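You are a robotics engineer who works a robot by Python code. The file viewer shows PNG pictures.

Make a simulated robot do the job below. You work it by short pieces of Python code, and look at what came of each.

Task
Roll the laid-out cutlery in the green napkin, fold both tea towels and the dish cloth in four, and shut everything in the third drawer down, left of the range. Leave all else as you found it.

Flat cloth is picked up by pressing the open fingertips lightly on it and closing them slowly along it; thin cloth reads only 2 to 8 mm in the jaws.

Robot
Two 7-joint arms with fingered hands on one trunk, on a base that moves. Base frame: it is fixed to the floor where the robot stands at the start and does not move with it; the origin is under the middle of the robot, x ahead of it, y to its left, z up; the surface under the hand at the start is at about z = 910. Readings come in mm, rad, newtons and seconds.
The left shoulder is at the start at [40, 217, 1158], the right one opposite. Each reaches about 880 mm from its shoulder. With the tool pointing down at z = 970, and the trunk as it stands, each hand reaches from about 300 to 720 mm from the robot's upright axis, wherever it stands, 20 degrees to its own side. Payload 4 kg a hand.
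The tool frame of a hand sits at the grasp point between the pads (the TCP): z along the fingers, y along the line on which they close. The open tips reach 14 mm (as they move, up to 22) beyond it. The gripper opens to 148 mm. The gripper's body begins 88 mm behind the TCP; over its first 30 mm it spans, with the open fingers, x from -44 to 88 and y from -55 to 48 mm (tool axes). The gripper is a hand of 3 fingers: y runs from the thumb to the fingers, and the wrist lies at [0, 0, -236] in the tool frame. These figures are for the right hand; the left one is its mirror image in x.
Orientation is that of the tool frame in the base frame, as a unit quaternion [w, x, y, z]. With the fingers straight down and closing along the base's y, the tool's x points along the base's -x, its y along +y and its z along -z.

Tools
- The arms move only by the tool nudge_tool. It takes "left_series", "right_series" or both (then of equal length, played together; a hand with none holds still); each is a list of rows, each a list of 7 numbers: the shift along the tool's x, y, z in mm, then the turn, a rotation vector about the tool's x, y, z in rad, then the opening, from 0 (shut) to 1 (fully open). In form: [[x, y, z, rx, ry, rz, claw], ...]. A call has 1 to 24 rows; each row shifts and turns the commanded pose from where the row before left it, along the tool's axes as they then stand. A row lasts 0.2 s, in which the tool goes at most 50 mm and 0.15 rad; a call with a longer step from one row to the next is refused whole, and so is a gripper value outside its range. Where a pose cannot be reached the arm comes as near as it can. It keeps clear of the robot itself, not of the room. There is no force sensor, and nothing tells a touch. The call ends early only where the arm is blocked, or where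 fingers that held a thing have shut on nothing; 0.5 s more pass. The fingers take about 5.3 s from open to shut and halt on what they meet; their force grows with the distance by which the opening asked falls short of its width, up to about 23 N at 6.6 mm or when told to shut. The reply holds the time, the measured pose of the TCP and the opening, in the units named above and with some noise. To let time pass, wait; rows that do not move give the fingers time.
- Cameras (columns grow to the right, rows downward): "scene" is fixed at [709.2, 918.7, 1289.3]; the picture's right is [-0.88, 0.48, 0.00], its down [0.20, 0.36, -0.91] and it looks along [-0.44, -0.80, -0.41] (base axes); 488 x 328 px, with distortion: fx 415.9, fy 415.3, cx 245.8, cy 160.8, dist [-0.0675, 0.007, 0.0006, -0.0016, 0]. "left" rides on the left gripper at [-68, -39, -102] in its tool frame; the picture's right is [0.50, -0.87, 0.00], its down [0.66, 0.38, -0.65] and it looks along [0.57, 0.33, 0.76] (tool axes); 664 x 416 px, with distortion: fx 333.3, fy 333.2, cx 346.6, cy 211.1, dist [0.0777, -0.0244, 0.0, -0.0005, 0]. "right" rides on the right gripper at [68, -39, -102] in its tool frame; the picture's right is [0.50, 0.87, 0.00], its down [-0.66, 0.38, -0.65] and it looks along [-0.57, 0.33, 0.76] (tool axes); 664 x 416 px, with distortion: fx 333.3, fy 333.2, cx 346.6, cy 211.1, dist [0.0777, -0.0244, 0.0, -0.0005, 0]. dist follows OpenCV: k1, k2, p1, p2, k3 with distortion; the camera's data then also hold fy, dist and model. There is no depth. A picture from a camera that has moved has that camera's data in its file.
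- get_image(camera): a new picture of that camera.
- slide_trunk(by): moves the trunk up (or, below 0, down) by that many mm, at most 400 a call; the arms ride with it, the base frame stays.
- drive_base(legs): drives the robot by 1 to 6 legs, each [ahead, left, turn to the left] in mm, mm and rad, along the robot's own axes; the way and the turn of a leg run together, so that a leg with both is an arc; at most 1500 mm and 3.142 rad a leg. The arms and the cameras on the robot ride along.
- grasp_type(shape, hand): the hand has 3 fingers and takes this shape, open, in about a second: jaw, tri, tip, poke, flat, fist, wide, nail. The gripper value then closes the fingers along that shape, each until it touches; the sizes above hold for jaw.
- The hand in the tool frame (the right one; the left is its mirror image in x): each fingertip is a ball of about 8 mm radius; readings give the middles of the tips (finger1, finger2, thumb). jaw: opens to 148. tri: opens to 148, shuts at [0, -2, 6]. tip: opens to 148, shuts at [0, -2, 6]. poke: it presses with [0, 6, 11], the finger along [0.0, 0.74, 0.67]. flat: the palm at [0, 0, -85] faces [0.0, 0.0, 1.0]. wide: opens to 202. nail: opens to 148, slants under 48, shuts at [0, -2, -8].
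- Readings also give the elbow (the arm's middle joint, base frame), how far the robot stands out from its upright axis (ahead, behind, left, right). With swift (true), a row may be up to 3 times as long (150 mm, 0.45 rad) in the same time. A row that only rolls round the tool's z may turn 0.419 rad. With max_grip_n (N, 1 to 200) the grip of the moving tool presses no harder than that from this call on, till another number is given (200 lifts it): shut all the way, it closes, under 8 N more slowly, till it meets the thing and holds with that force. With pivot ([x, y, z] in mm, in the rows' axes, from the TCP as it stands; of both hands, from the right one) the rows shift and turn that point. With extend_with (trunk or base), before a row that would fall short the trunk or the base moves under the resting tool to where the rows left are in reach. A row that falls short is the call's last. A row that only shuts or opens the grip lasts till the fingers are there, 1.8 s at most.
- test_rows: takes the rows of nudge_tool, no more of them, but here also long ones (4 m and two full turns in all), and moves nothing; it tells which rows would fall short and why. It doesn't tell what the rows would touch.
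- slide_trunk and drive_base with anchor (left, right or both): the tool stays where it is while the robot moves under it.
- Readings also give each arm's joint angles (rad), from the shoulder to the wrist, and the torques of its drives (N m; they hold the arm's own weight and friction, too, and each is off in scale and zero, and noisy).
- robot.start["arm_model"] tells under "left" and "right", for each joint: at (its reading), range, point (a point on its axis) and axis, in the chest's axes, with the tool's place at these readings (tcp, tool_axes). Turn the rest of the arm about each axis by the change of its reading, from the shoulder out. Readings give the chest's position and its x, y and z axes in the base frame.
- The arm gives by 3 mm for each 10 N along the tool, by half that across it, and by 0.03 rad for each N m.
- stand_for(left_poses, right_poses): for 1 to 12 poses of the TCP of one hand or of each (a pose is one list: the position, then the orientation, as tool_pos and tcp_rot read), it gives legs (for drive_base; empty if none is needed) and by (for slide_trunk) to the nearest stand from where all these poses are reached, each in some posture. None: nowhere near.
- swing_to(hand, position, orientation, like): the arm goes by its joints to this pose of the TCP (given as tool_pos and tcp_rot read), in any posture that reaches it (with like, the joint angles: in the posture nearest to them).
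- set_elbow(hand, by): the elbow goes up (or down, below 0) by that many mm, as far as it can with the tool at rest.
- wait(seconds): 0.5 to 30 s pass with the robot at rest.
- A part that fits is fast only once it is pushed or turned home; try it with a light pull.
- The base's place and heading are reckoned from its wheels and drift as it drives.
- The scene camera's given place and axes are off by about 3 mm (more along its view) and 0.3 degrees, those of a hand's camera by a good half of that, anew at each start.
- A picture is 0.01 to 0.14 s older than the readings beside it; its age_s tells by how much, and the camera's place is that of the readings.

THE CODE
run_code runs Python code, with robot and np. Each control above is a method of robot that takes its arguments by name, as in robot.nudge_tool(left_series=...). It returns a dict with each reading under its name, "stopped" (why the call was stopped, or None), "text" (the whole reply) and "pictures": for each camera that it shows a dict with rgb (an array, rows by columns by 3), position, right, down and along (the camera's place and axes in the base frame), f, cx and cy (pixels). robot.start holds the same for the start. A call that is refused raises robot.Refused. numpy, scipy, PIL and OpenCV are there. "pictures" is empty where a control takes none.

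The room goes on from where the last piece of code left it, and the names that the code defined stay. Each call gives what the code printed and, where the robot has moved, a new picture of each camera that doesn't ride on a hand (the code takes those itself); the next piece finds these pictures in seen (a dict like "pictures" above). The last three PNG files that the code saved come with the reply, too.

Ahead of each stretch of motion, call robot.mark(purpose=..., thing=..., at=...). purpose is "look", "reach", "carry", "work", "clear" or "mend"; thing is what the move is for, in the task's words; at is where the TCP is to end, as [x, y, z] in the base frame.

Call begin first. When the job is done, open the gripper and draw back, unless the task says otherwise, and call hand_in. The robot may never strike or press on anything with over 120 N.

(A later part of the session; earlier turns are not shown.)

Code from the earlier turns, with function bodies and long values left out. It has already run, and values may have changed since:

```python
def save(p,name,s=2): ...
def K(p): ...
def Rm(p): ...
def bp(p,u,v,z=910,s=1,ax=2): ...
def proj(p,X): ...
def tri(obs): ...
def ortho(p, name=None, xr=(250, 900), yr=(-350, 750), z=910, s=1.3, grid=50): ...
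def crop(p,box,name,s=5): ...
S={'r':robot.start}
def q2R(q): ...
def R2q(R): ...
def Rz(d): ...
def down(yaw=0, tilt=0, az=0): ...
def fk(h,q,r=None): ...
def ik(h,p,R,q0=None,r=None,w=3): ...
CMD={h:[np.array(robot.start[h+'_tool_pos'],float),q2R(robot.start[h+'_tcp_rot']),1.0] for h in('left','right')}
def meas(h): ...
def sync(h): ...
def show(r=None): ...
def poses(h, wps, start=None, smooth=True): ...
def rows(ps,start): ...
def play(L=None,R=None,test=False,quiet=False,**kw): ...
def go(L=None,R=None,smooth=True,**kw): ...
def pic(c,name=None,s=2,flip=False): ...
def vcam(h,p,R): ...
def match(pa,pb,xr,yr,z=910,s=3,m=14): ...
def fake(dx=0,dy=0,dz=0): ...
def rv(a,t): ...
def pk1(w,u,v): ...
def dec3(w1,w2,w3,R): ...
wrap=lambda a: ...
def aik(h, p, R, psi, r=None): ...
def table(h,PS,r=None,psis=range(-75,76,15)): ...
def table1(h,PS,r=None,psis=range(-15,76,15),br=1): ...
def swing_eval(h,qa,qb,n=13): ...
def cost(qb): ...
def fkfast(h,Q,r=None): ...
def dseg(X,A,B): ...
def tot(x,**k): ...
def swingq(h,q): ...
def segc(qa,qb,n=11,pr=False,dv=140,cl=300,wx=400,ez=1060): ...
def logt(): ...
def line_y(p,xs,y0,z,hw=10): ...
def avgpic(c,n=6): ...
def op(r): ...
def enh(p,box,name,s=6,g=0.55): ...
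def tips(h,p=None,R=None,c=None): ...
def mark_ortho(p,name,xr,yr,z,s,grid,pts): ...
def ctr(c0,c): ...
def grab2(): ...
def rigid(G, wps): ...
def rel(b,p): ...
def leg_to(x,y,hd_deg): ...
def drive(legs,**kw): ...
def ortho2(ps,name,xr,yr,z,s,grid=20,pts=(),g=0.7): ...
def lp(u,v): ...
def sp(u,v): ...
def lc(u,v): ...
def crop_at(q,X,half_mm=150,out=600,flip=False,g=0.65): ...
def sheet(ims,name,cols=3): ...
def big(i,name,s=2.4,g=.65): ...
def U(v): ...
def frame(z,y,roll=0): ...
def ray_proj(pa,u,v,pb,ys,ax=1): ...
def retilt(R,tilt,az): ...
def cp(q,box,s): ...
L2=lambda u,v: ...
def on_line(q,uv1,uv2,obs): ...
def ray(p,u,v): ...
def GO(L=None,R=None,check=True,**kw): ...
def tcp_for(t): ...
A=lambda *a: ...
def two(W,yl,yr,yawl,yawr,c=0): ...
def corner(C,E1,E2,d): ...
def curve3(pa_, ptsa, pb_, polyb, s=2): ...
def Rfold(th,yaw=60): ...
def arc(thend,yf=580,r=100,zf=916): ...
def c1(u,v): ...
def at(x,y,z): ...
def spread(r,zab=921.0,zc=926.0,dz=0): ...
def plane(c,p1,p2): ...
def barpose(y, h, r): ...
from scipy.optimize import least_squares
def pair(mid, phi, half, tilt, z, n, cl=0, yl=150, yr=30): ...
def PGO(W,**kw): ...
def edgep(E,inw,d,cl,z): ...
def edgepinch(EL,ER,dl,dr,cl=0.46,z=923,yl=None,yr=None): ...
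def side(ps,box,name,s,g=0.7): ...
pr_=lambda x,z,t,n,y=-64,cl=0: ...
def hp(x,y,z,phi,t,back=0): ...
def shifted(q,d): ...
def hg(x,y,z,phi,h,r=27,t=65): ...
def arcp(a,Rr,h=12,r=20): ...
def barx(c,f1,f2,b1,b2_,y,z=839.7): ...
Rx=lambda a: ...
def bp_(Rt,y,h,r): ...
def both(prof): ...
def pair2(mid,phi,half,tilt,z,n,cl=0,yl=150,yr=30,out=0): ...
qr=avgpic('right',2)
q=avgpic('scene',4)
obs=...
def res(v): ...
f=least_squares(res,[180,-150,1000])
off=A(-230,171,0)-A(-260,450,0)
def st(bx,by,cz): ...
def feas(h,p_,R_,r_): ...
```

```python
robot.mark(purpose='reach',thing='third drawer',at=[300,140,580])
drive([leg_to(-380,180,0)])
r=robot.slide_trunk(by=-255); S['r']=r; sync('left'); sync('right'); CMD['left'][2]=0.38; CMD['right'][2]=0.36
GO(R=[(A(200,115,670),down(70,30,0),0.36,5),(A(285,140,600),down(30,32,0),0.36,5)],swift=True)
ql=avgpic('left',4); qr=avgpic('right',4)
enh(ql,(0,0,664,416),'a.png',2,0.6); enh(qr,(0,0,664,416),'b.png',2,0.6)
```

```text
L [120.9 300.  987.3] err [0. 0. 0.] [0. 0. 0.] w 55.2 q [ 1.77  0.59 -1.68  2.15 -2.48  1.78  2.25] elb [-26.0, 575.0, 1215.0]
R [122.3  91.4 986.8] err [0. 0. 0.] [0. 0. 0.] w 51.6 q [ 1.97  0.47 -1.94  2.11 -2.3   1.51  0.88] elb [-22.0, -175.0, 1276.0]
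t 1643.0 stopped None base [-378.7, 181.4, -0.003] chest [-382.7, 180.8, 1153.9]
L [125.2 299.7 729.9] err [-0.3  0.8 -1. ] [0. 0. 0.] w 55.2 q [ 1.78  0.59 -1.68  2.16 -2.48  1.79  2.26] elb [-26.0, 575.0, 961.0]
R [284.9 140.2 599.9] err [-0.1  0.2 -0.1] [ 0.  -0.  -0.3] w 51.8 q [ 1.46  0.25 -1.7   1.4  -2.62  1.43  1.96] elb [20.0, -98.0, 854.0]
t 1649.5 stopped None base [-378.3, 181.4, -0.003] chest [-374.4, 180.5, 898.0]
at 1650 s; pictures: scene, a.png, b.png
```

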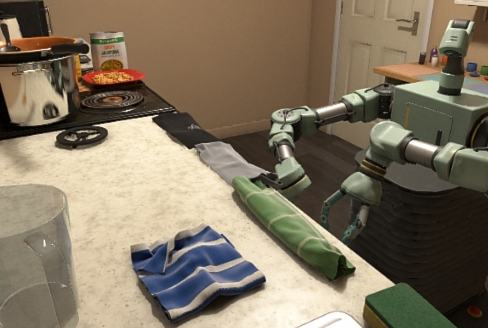

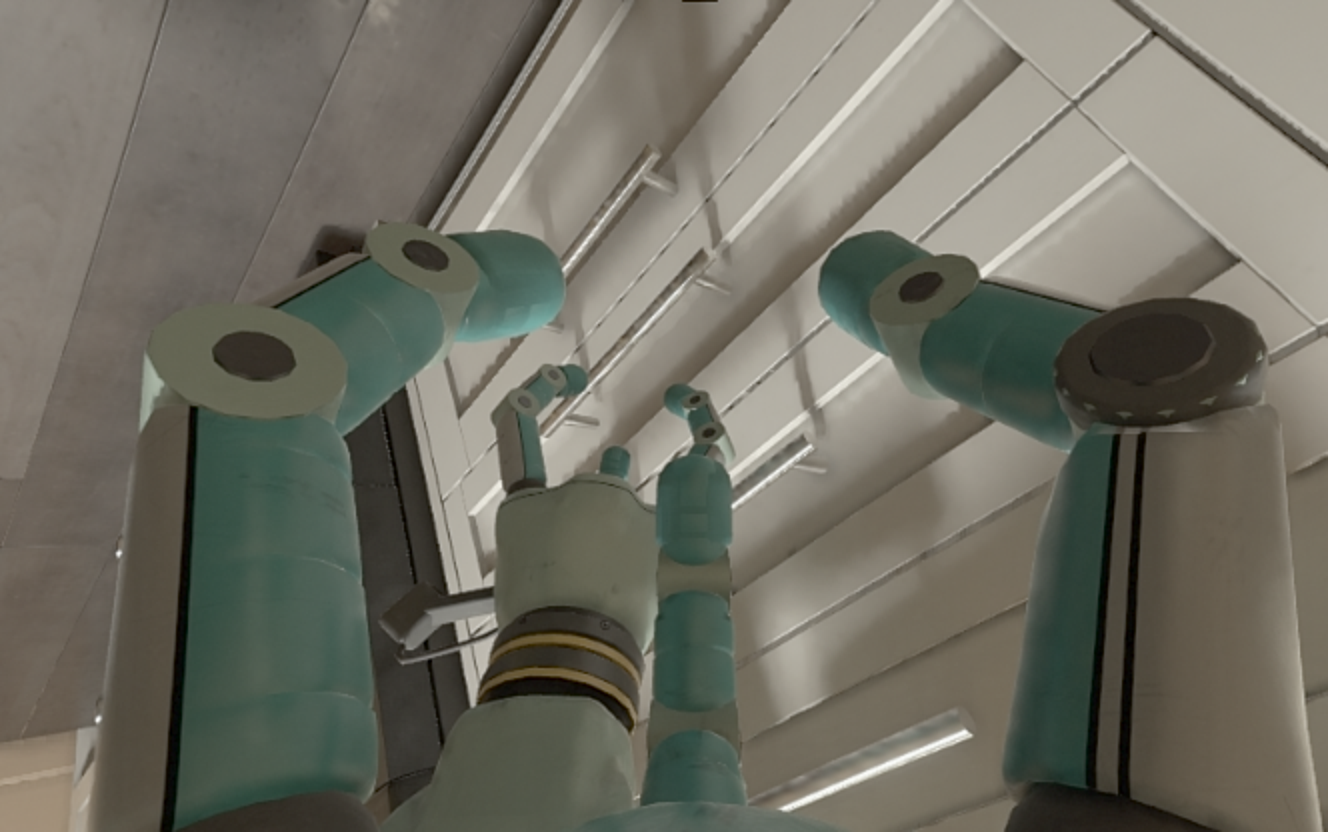

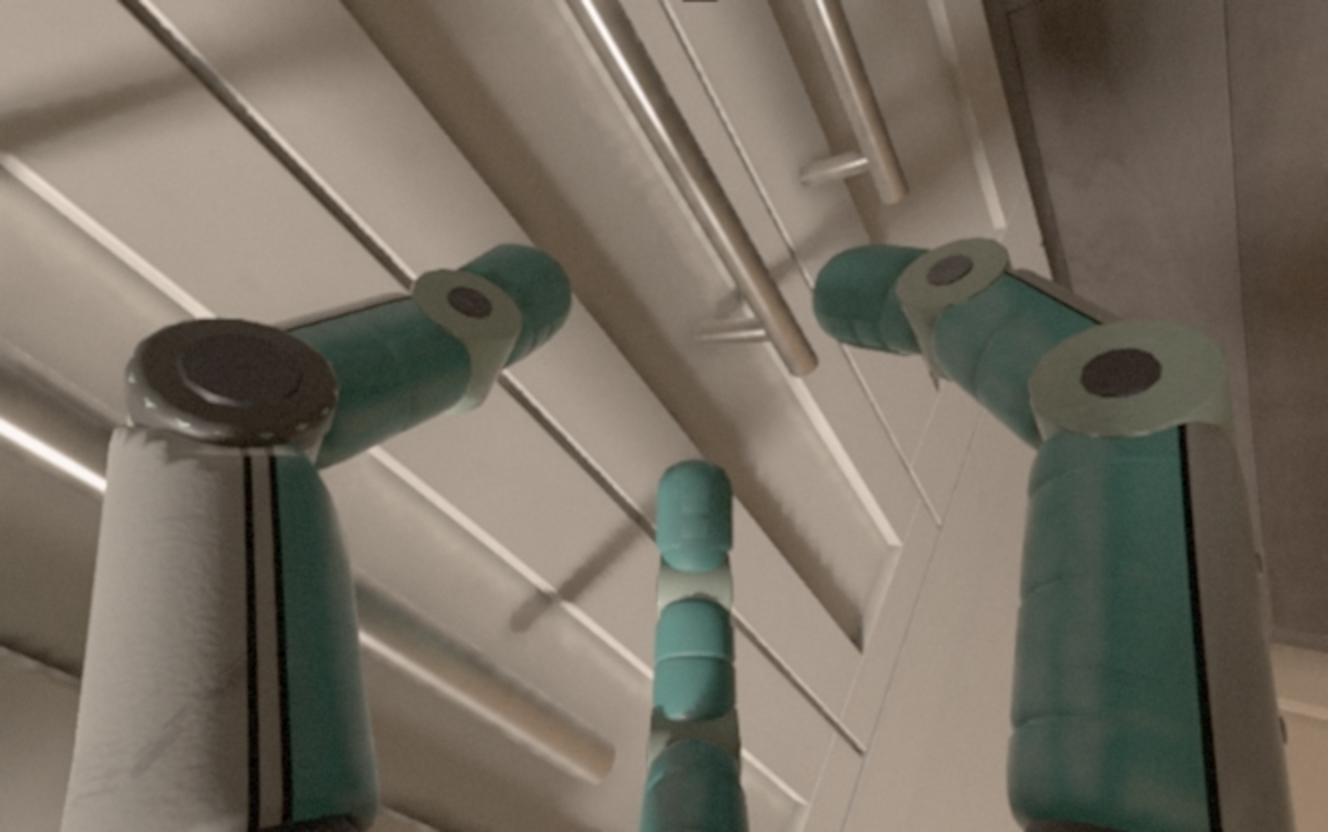

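```python
print('h2 end',tri([(ql,808,442,2),(qr,602,762,2)]))
print('h3 end',tri([(ql,706,255,2),(qr,803,366,2)]))
print('h4 end',tri([(ql,652,153,2),(qr,895,195,2)]))
print('h3 post foot',tri([(ql,725,288,2),(qr,700,331,2)]))
print('front top-left',tri([(ql,1075,100,2),(qr,864,751,2)]))
print('panel top-left',tri([(ql,1021,62,2),(qr,862,651,2)]))
X3,_=tri([(ql,706,255,2),(qr,803,366,2)])
print('right end',bp(ql,548,428,X3[0],2,ax=0),'bar mid',bp(qr,590,0,X3[0],2,ax=0))
Xf,_=tri([(ql,1075,100,2),(qr,864,751,2)])
print('bottom-left',bp(qr,940,525,Xf[0],2,ax=0),'top-right',bp(ql,443,500,Xf[0],2,ax=0))
print('h1',bp(ql,962,722,X3[0],2,ax=0))
```

```text
h2 end (array([331.3 , 216.95, 661.1 ]), [0.1, 0.1])
h3 end (array([332.42, 216.06, 517.99]), [1.3, 1.3])
h4 end (array([332.75, 216.15, 415.58]), [1.2, 1.2])
h3 post foot (array([372.3 , 197.73, 514.7 ]), [1.6, 1.6])
front top-left (array([355.56, 399.87, 595.74]), [0.9, 0.9])
panel top-left (array([371.96, 398.16, 549.06]), [0.2, 0.2])
right end [332.42  28.42 517.72] bar mid [332.42  87.15 520.7 ]
bottom-left [355.56 400.96 464.2 ] top-right [ 355.56 -169.21  460.39]
h1 [332.42 216.77 804.16]
at 1650 s; pictures: none, as the robot has not moved
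```

```python
def dh(x,t,h,r,y=130,yaw=30):
    Rt=down(yaw,t,0); ex=A(np.cos(np.radians(t)),0,np.sin(np.radians(t)))
    return A(x,y,518.5)-Rt[:,2]*(h+6)+ex*0.25*r,Rt
for y,t0,t1 in ((130,33,8),(130,33,0),(160,33,8),(100,33,5),(130,30,-8)):
    W=[(*dh(332.4,t0,30,28,y),0.28,4),(*dh(332.4,t0,-11,26,y),0.26,4)]+[(*dh(332.4-d,t0+(t1-t0)*d/370,-11,16,y),0,3) for d in (60,120,180,240,300,370)]
    print(y,t0,t1); rt=go(R=W,test=True)
    if 'every row' in rt['text']: break
```

```text
130 33 8
right rows 26 max step 25.4 0.028
every row is in reach
right fingertips at the last pose, as now bent (base frame): [[-66.0, 131.0, 502.0], [-15.0, 161.0, 510.0], [-14.0, 100.0, 510.0]]
at 1650 s; pictures: scene
```

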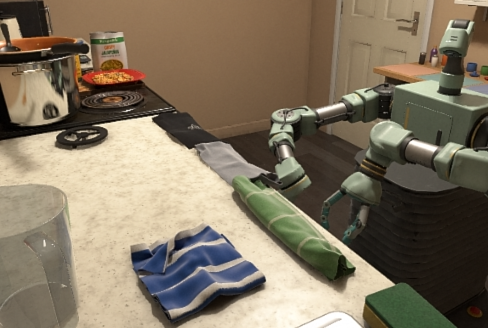

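```python
robot.mark(purpose='reach',thing='third drawer',at=[340,130,517])
GO(R=[(*dh(332.4,33,30,28),0.28,4),(*dh(332.4,33,-10,26),0.26,4),(*dh(332.4,33,-11,16),0.0,5)],max_grip_n=20,smooth=False)
print(S['r']['right_fingertips'])
robot.mark(purpose='work',thing='third drawer',at=[-32,130,503])
if not S['r']['stopped']:
    GO(R=[(*dh(332.4-60,29,-11,16),0,7)],max_grip_n=22)
    print(S['r']['right_fingertips'])
ql=avgpic('left',2); qr=avgpic('right',2)
enh(ql,(0,0,664,416),'a.png',2,0.6); enh(qr,(0,0,664,416),'b.png',2,0.6)
```

```text
L [125.5 299.9 729.8] err [ 0.   1.  -1.1] [-0.1  0.2 -0. ] w 55.2 q [ 1.78  0.59 -1.68  2.16 -2.48  1.79  2.26] elb [-26.0, 576.0, 961.0]
R [339.5 131.1 516.4] err [ 1.02  1.1  -0.09] [ 0.1 -0.1  0. ] w 18.0 q [ 1.28  0.14 -1.65  0.97 -2.59  1.15  1.82] elb [12.0, -55.0, 793.0]
t 1654.5 stopped None base [-378.3, 181.4, -0.003] chest [-374.2, 180.6, 898.0]
[[13.6, 7.1, 3.9], [-7.0, 0.3, -0.6], [-0.3, -11.0, 1.7]]
L [125.3 299.7 729.9] err [-0.2  0.8 -1. ] [0. 0. 0.] w 55.2 q [ 1.78  0.59 -1.68  2.16 -2.48  1.79  2.26] elb [-26.0, 576.0, 961.0]
R [279.4 130.8 516.1] err [1.08 0.8  0.03] [-0.1 -0.4  0.4] w 16.8 q [ 1.3   0.24 -1.7   1.28 -2.65  1.32  1.94] elb [10.0, -93.0, 800.0]
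t 1656.4 stopped None base [-378.3, 181.4, -0.003] chest [-374.4, 180.4, 898.0]
[[13.6, 7.1, 3.9], [-6.0, -0.8, 0.3], [0.0, -9.3, 2.5]]
at 1656 s; pictures: scene, a.png, b.png
```

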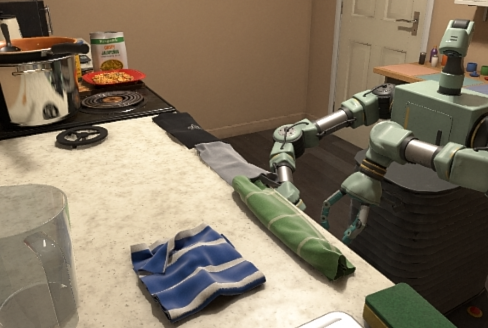

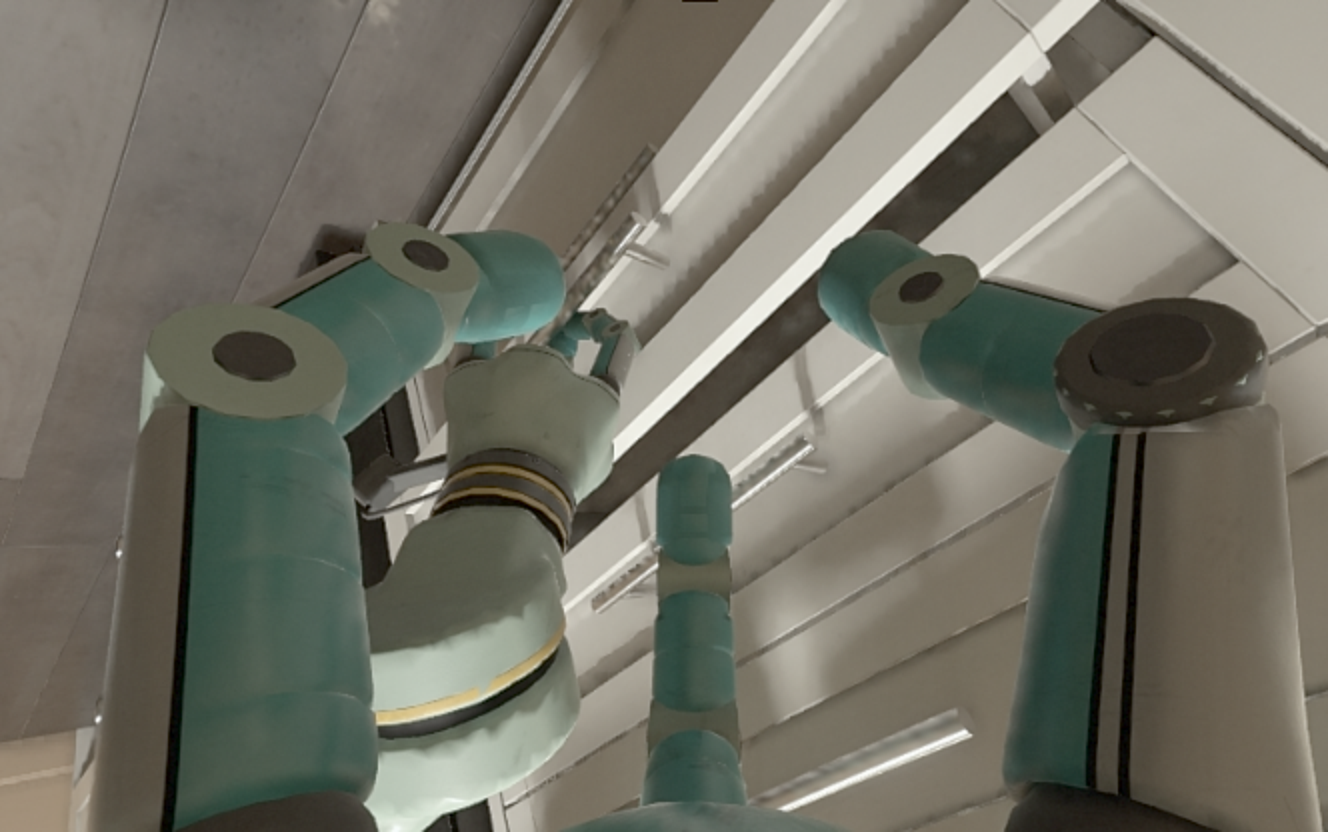

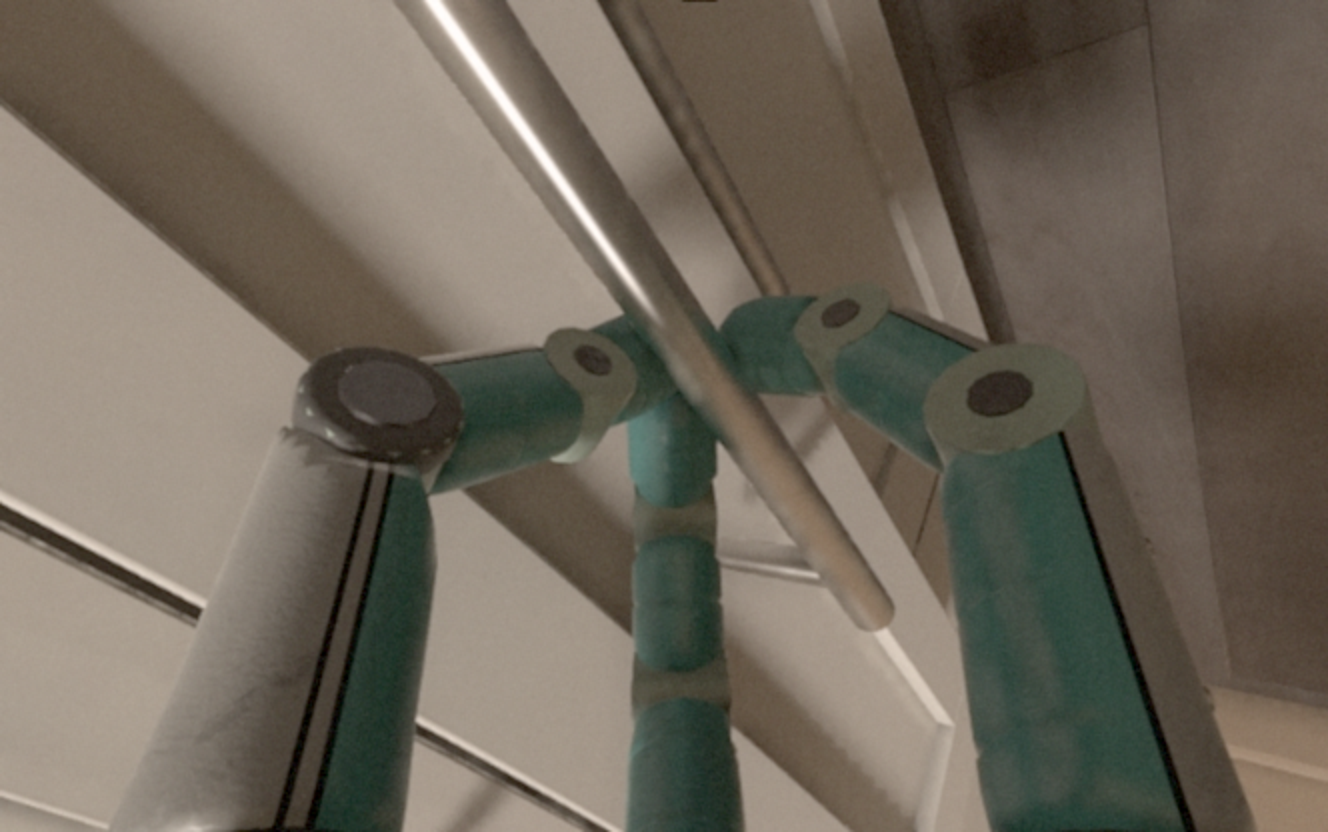

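```python
for Dm in (290,270,250,230,210):
    W=[(*dh(332.4-d,30,-11,16),0,3) for d in np.linspace(60,Dm,6)[1:]]
    rt=go(R=W,test=True)
    if 'every row' in rt['text']: break
print(Dm)
GO(R=W,max_grip_n=22)
print(S['r']['right_fingertips'])
ql=avgpic('left',2); qr=avgpic('right',2)
enh(ql,(0,0,664,416),'a.png',2,0.6)
```

```text
right rows 15 max step 15.3 0.006
every row is in reach
right fingertips at the last pose, as now bent (base frame): [[38.0, 130.0, 505.0], [54.0, 132.0, 519.0], [55.0, 122.0, 516.0]]
290
L [125.4 299.7 730. ] err [-0.1  0.8 -0.9] [0. 0. 0.] w 55.2 q [ 1.78  0.59 -1.68  2.15 -2.48  1.79  2.26] elb [-26.0, 575.0, 961.0]
R [ 50.5 131.  516.1] err [ 2.14  1.   -0.07] [-0.4  0.4 -0.1] w 16.6 q [ 1.66  0.11 -2.37  2.17 -2.87  1.48  3.02] elb [28.0, -53.0, 908.0]
t 1659.8 stopped None base [-378.3, 181.4, -0.003] chest [-374.7, 180.5, 898.1]
[[13.6, 7.1, 3.9], [-6.0, -0.8, 0.3], [0.0, -9.3, 2.5]]
at 1660 s; pictures: scene, a.png
```

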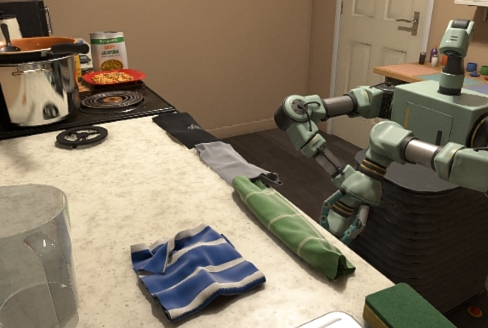

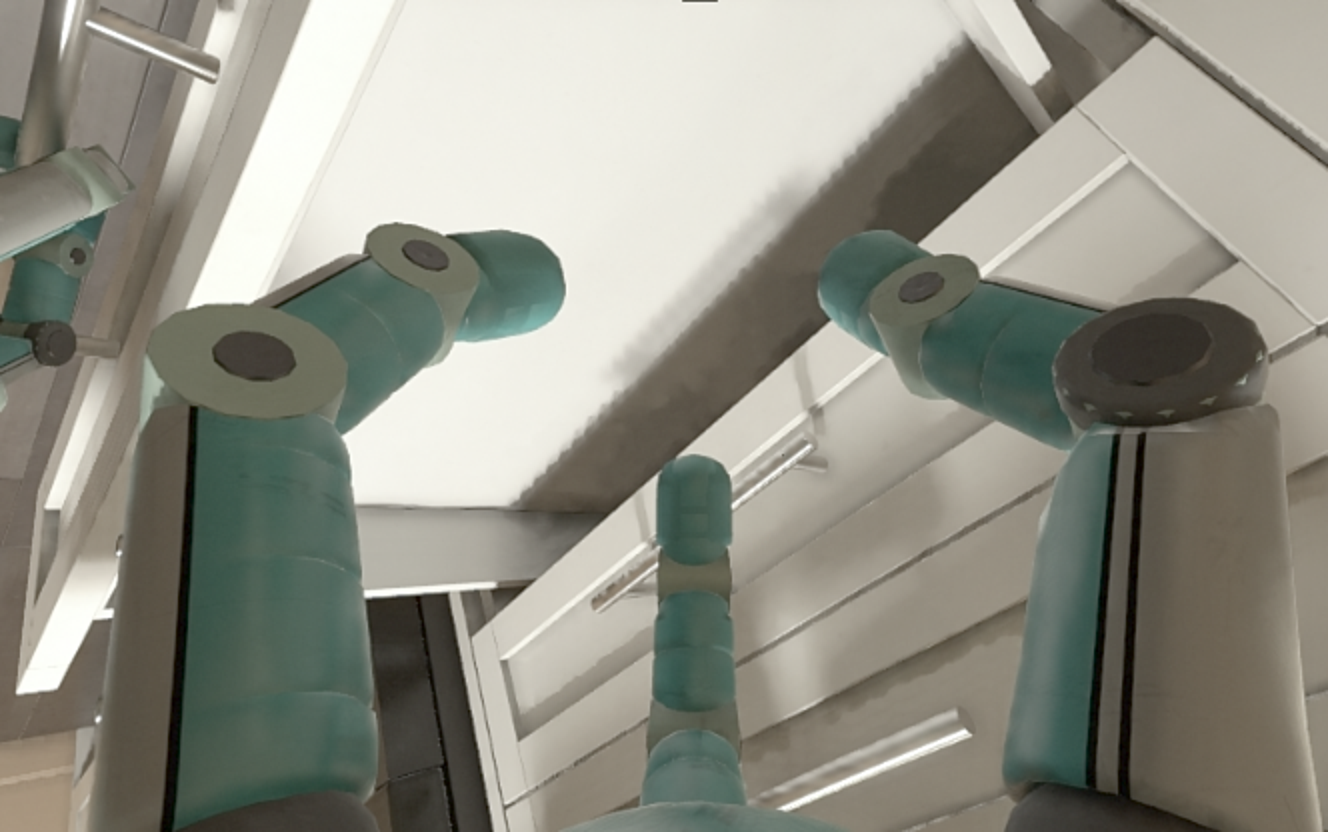

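```python
show()
r=S['r']
print({k:v for k,v in r.items() if k not in ('pictures','text')})
q=pic('scene','s.png'); ql=pic('left','l.png'); qr=pic('right','r.png')
```

```text
L [125.4 299.7 730. ] err [-0.1  0.8 -0.9] [0. 0. 0.] w 55.2 q [ 1.78  0.59 -1.68  2.15 -2.48  1.79  2.26] elb [-26.0, 575.0, 961.0]
R [ 50.5 131.  516.1] err [ 2.14  1.   -0.07] [-0.4  0.4 -0.1] w 16.6 q [ 1.66  0.11 -2.37  2.17 -2.87  1.48  3.02] elb [28.0, -53.0, 908.0]
t 1659.8 stopped None base [-378.3, 181.4, -0.003] chest [-374.7, 180.5, 898.1]
{'stopped': None, 'time': 1659.8, 'left_tool_pos': [125.4, 299.7, 730.0], 'left_tcp_rot': [-0.043, 0.955, -0.168, 0.239], 'left_grip_width': 55.2, 'left_shape': 'jaw', 'left_fingertips': [[-30.5, 18.9, 5.5], [31.1, 17.4, 6.5], [-0.2, -35.5, 5.9]], 'left_joint angles': [1.777, 0.588, -1.681, 2.155, -2.478, 1.789, 2.258], 'left_joint torques': [17.41, -0.04, 8.12, -0.62, -0.77, -0.11, 0.15], 'left_elbow': [-26.0, 575.0, 961.0], 'right_tool_pos': [50.5, 131.0, 516.1], 'right_tcp_rot': [0.246, -0.25, 0.934, -0.07], 'right_grip_width': 16.6, 'right_shape': 'jaw', 'right_fingertips': [[13.6, 7.1, 3.9], [-6.0, -0.8, 0.3], [0.0, -9.3, 2.5]], 'right_joint angles': [1.655, 0.106, -2.365, 2.166, -2.873, 1.48, 3.021], 'right_joint torques': [13.77, -0.15, 5.02, 1.74, -0.26, -0.05, 0.09], 'right_elbow': [28.0, -53.0, 908.0], "right joints allow a turn about the tool's z of": [0.0, -6.283], 'trunk travel left (down, up)': [-70.0, 435.0], 'robot x, y, heading': [-378.3, 181.4, -0.003], 'stands out': [540.0, 280.0, 460.0, 310.0], 'chest position': [-374.7, 180.5, 898.1], 'chest axes': [[1.0, 0.0028, -0.0047], [-0.0028, 1.0, -0.0006], [0.0047, 0.0006, 1.0]]}
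at 1660 s; pictures: s.png, l.png, r.png
```

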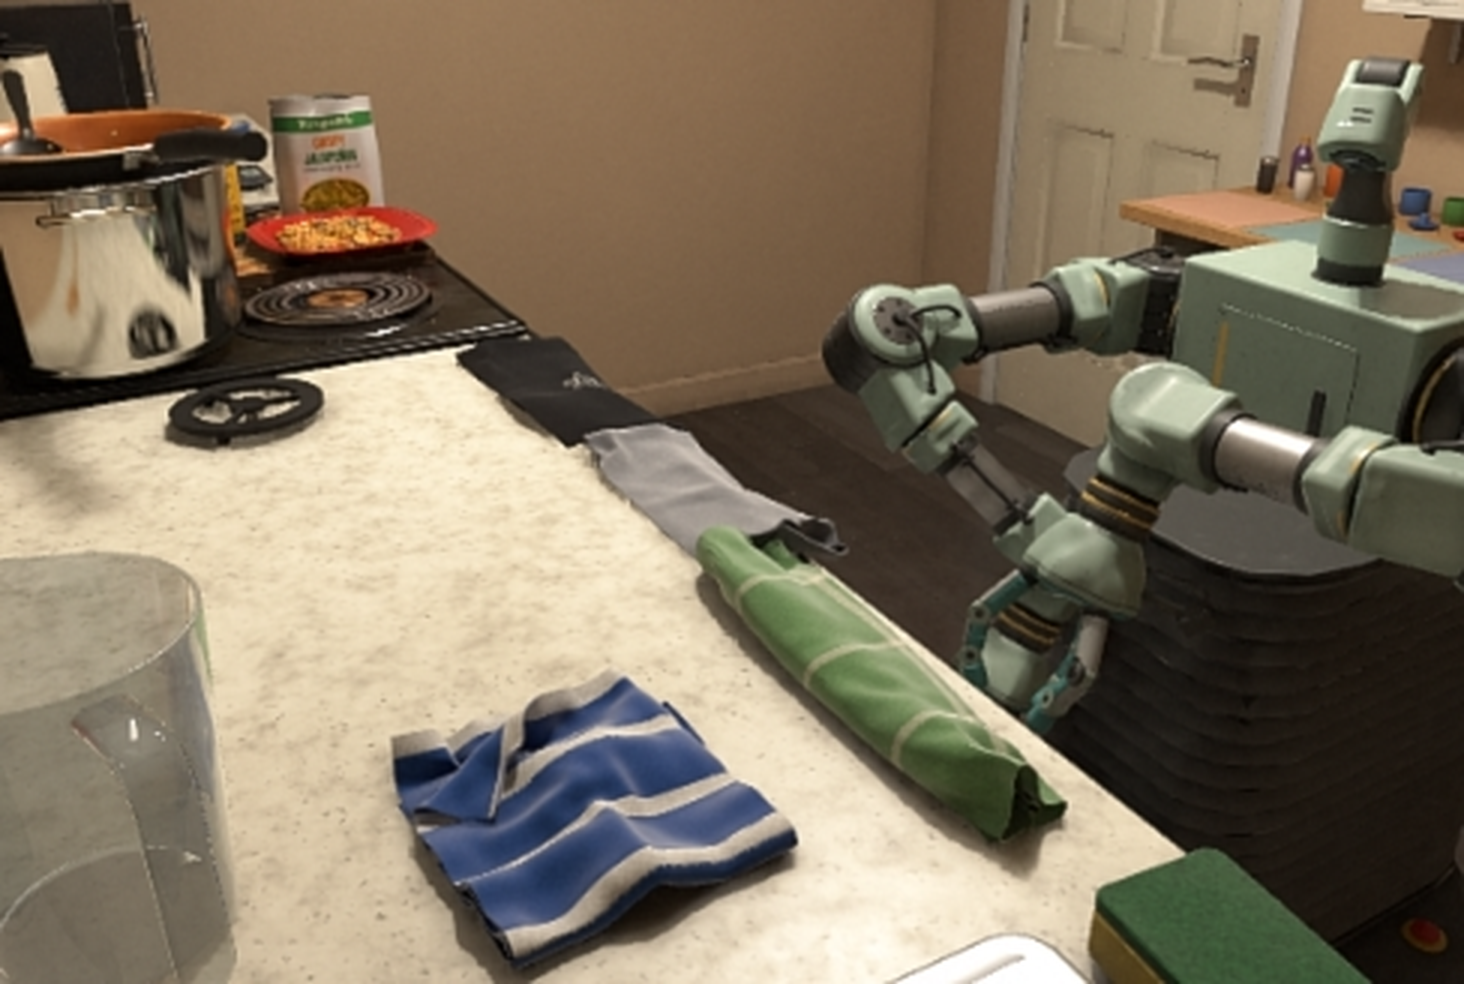

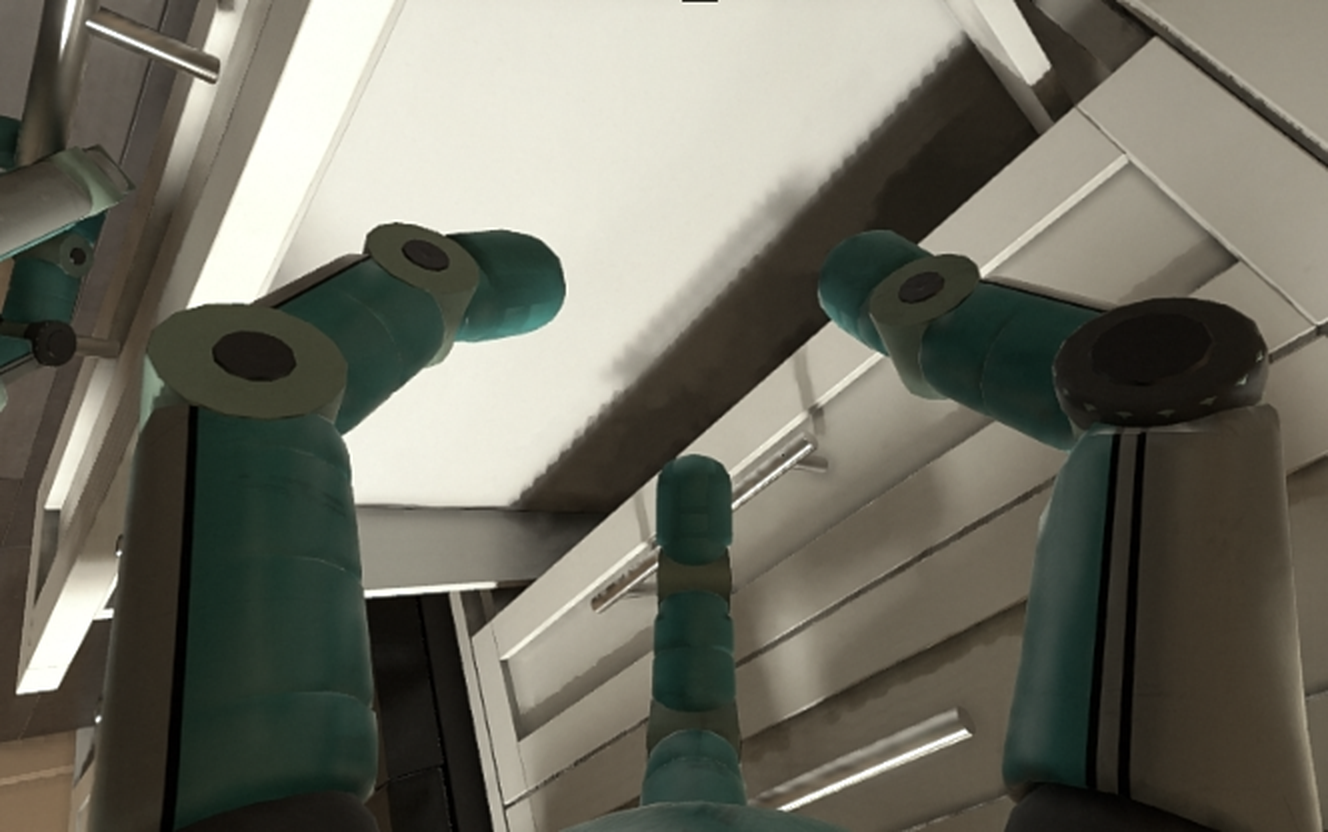

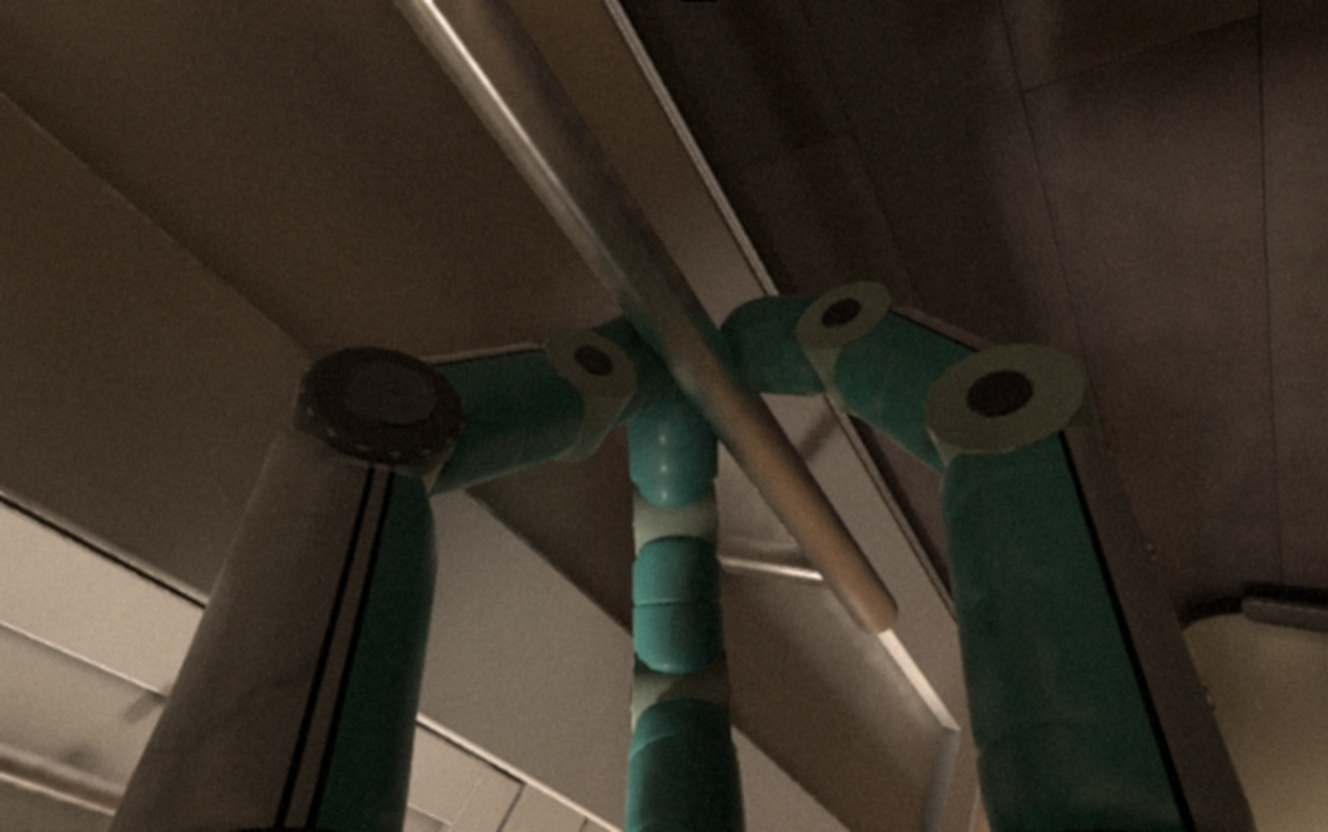

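```python
ql_a=ql
robot.mark(purpose='work',thing='third drawer down, left of the range',at=[-35,130,516])
print(CMD['right'][0],CMD['left'][0])
r=drive([[-85,0,0]],anchor='right')
CMD['right'][2]=0; CMD['left'][2]=0.38
ql=pic('left','l.png'); qr=pic('right','r.png')
```

```text
[ 48.36 130.   516.17] [125.5 298.9 730.9]
L [125.5 299.7 729.8] err [0. 0. 0.] [0. 0. 0.] w 55.2 q [ 1.78  0.59 -1.68  2.15 -2.48  1.79  2.26] elb [-26.0, 575.0, 961.0]
R [ 50.5 131.1 516.1] err [0. 0. 0.] [0. 0. 0.] w 16.6 q [ 1.66  0.11 -2.36  2.16 -2.87  1.48  3.02] elb [28.0, -53.0, 908.0]
t 1660.2 stopped None base [-378.3, 181.4, -0.003] chest [-374.6, 180.5, 898.1]
at 1660 s; pictures: scene, l.png, r.png
```

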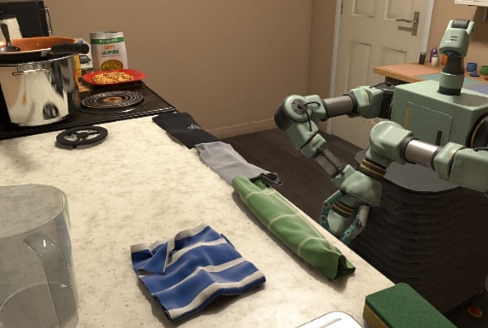

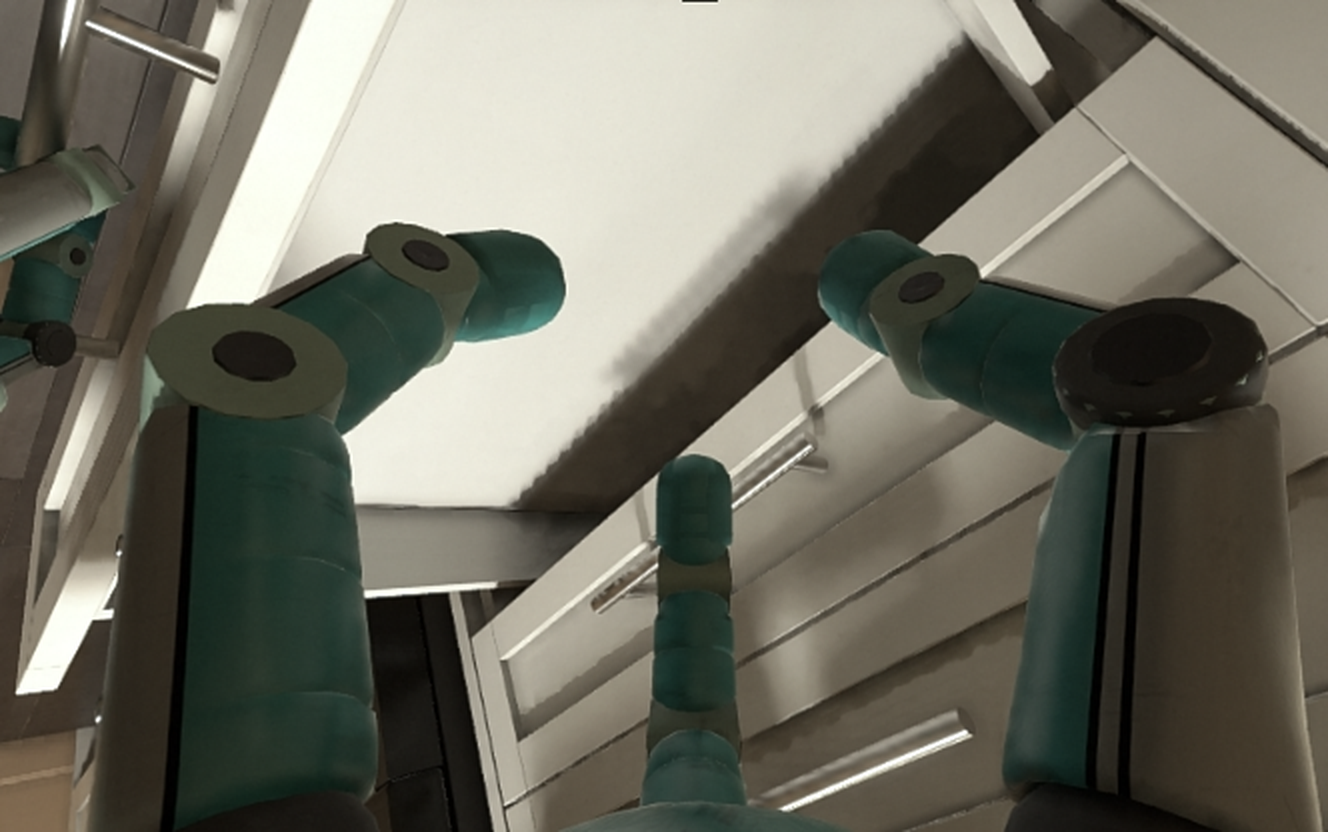

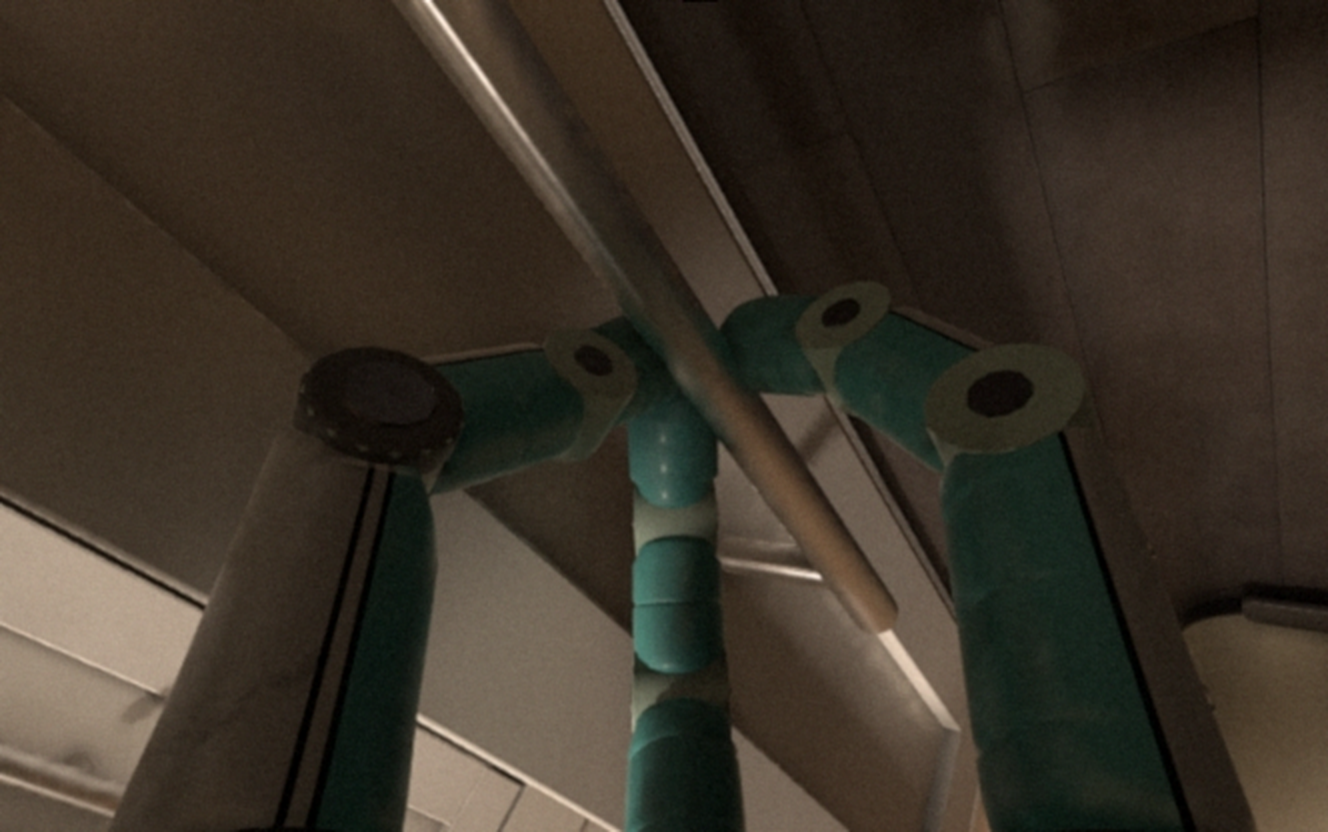

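```python
robot.mark(purpose='work',thing='third drawer down, left of the range',at=[5,131,516])
r=drive([[-45,0,0]]); print(r.get('cut short'), r['right_joint torques'], r['right_fingertips'])
CMD['right'][2]=0; CMD['left'][2]=0.38
ql=pic('left','l.png'); qr=pic('right','r.png')
```

```text
L [ 80.8 299.5 730. ] err [0. 0. 0.] [0. 0. 0.] w 55.2 q [ 1.77  0.59 -1.68  2.15 -2.48  1.79  2.26] elb [-70.0, 575.0, 961.0]
R [  6.5 130.8 516. ] err [0. 0. 0.] [0. 0. 0.] w 16.6 q [ 1.65  0.11 -2.36  2.16 -2.87  1.48  3.02] elb [-17.0, -54.0, 907.0]
t 1662.0 stopped None base [-423.7, 180.7, -0.0] chest [-419.6, 180.4, 898.1]
None [13.85, 0.59, 4.41, 2.42, 0.01, -0.24, 0.03] [[13.6, 7.1, 3.9], [-6.0, -0.8, 0.3], [0.0, -9.3, 2.5]]
at 1662 s; pictures: scene, l.png, r.png
```

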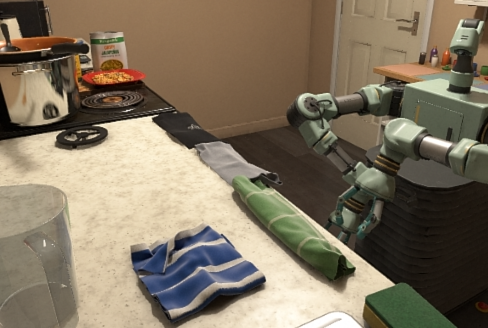

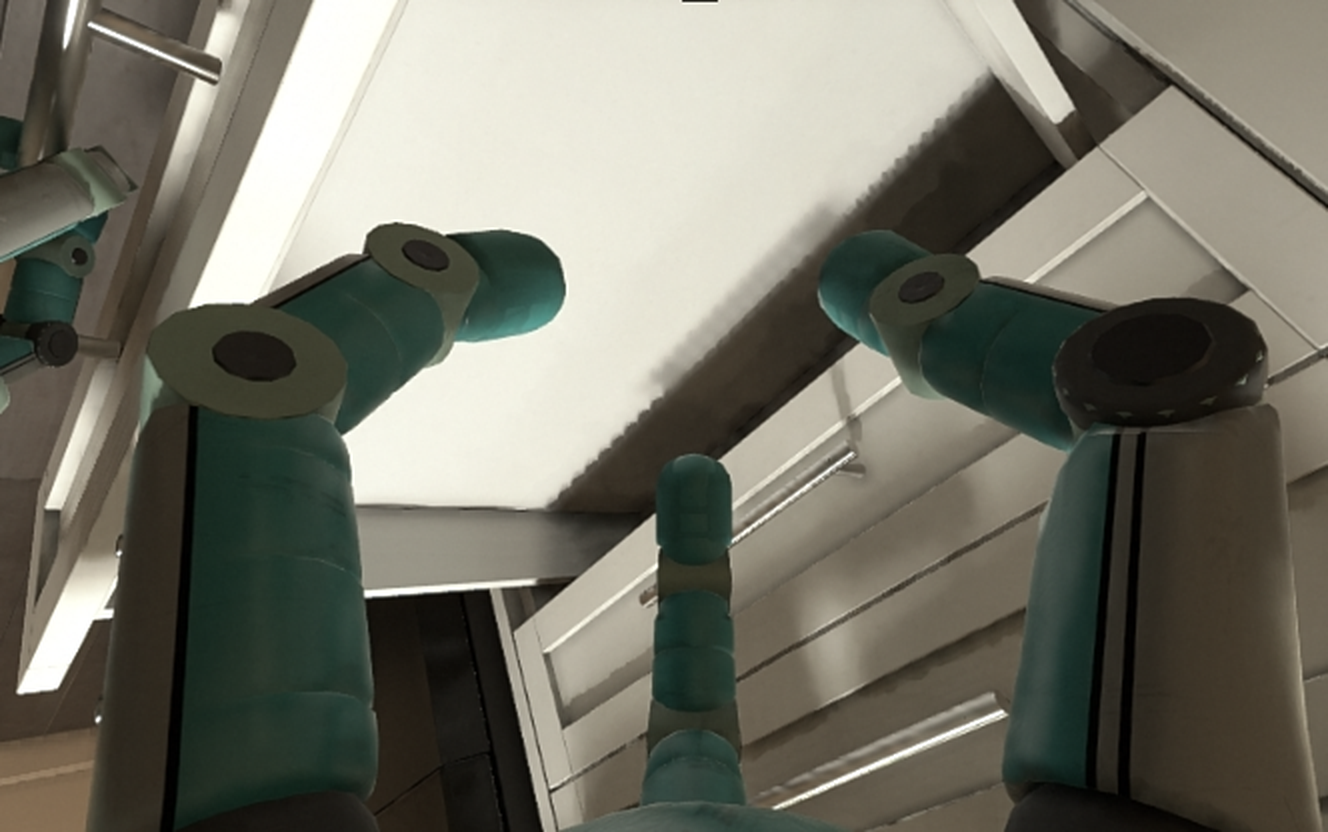

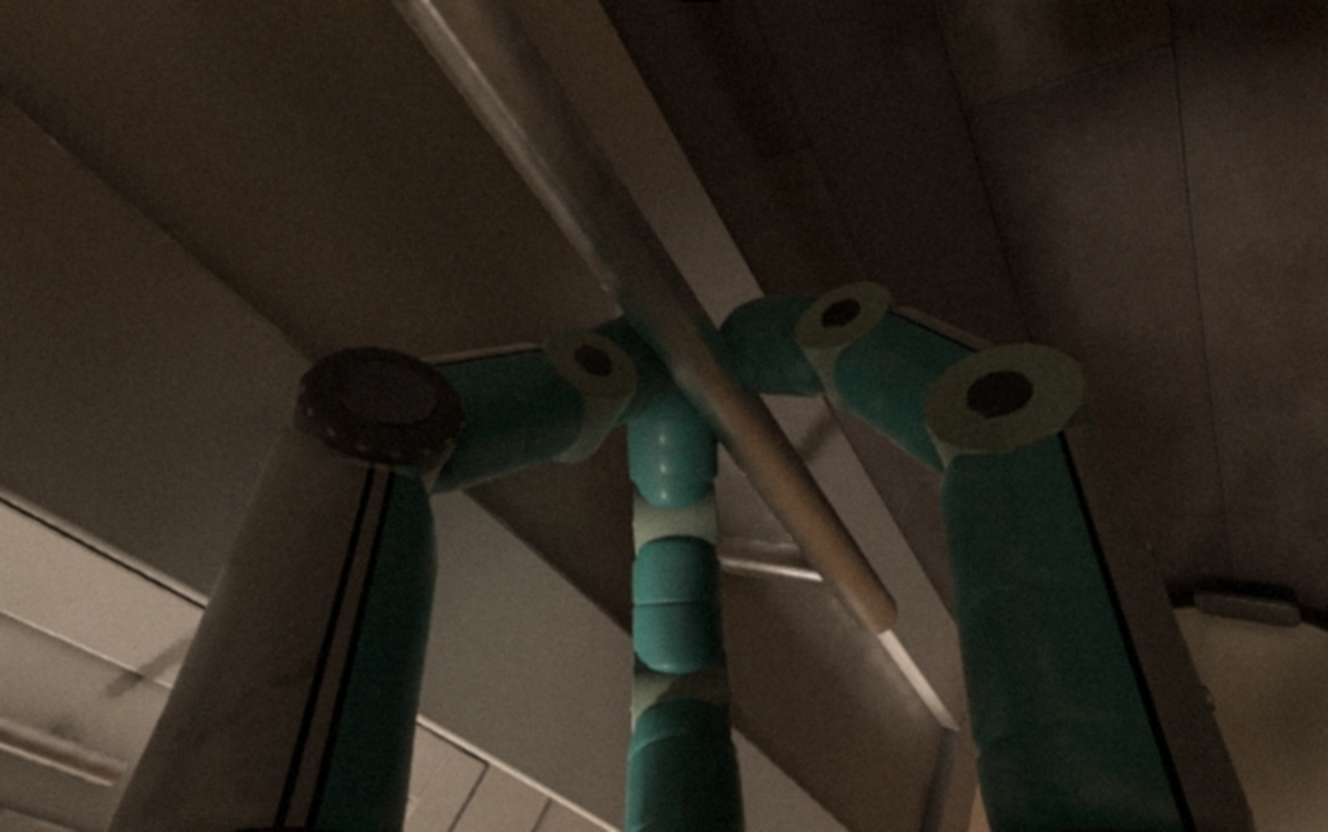

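```python
ql_b=avgpic('left',6)
enh(ql_b,(240,0,620,300),'e.png',4,0.5)
```

```text
at 1662 s; pictures: e.png
```

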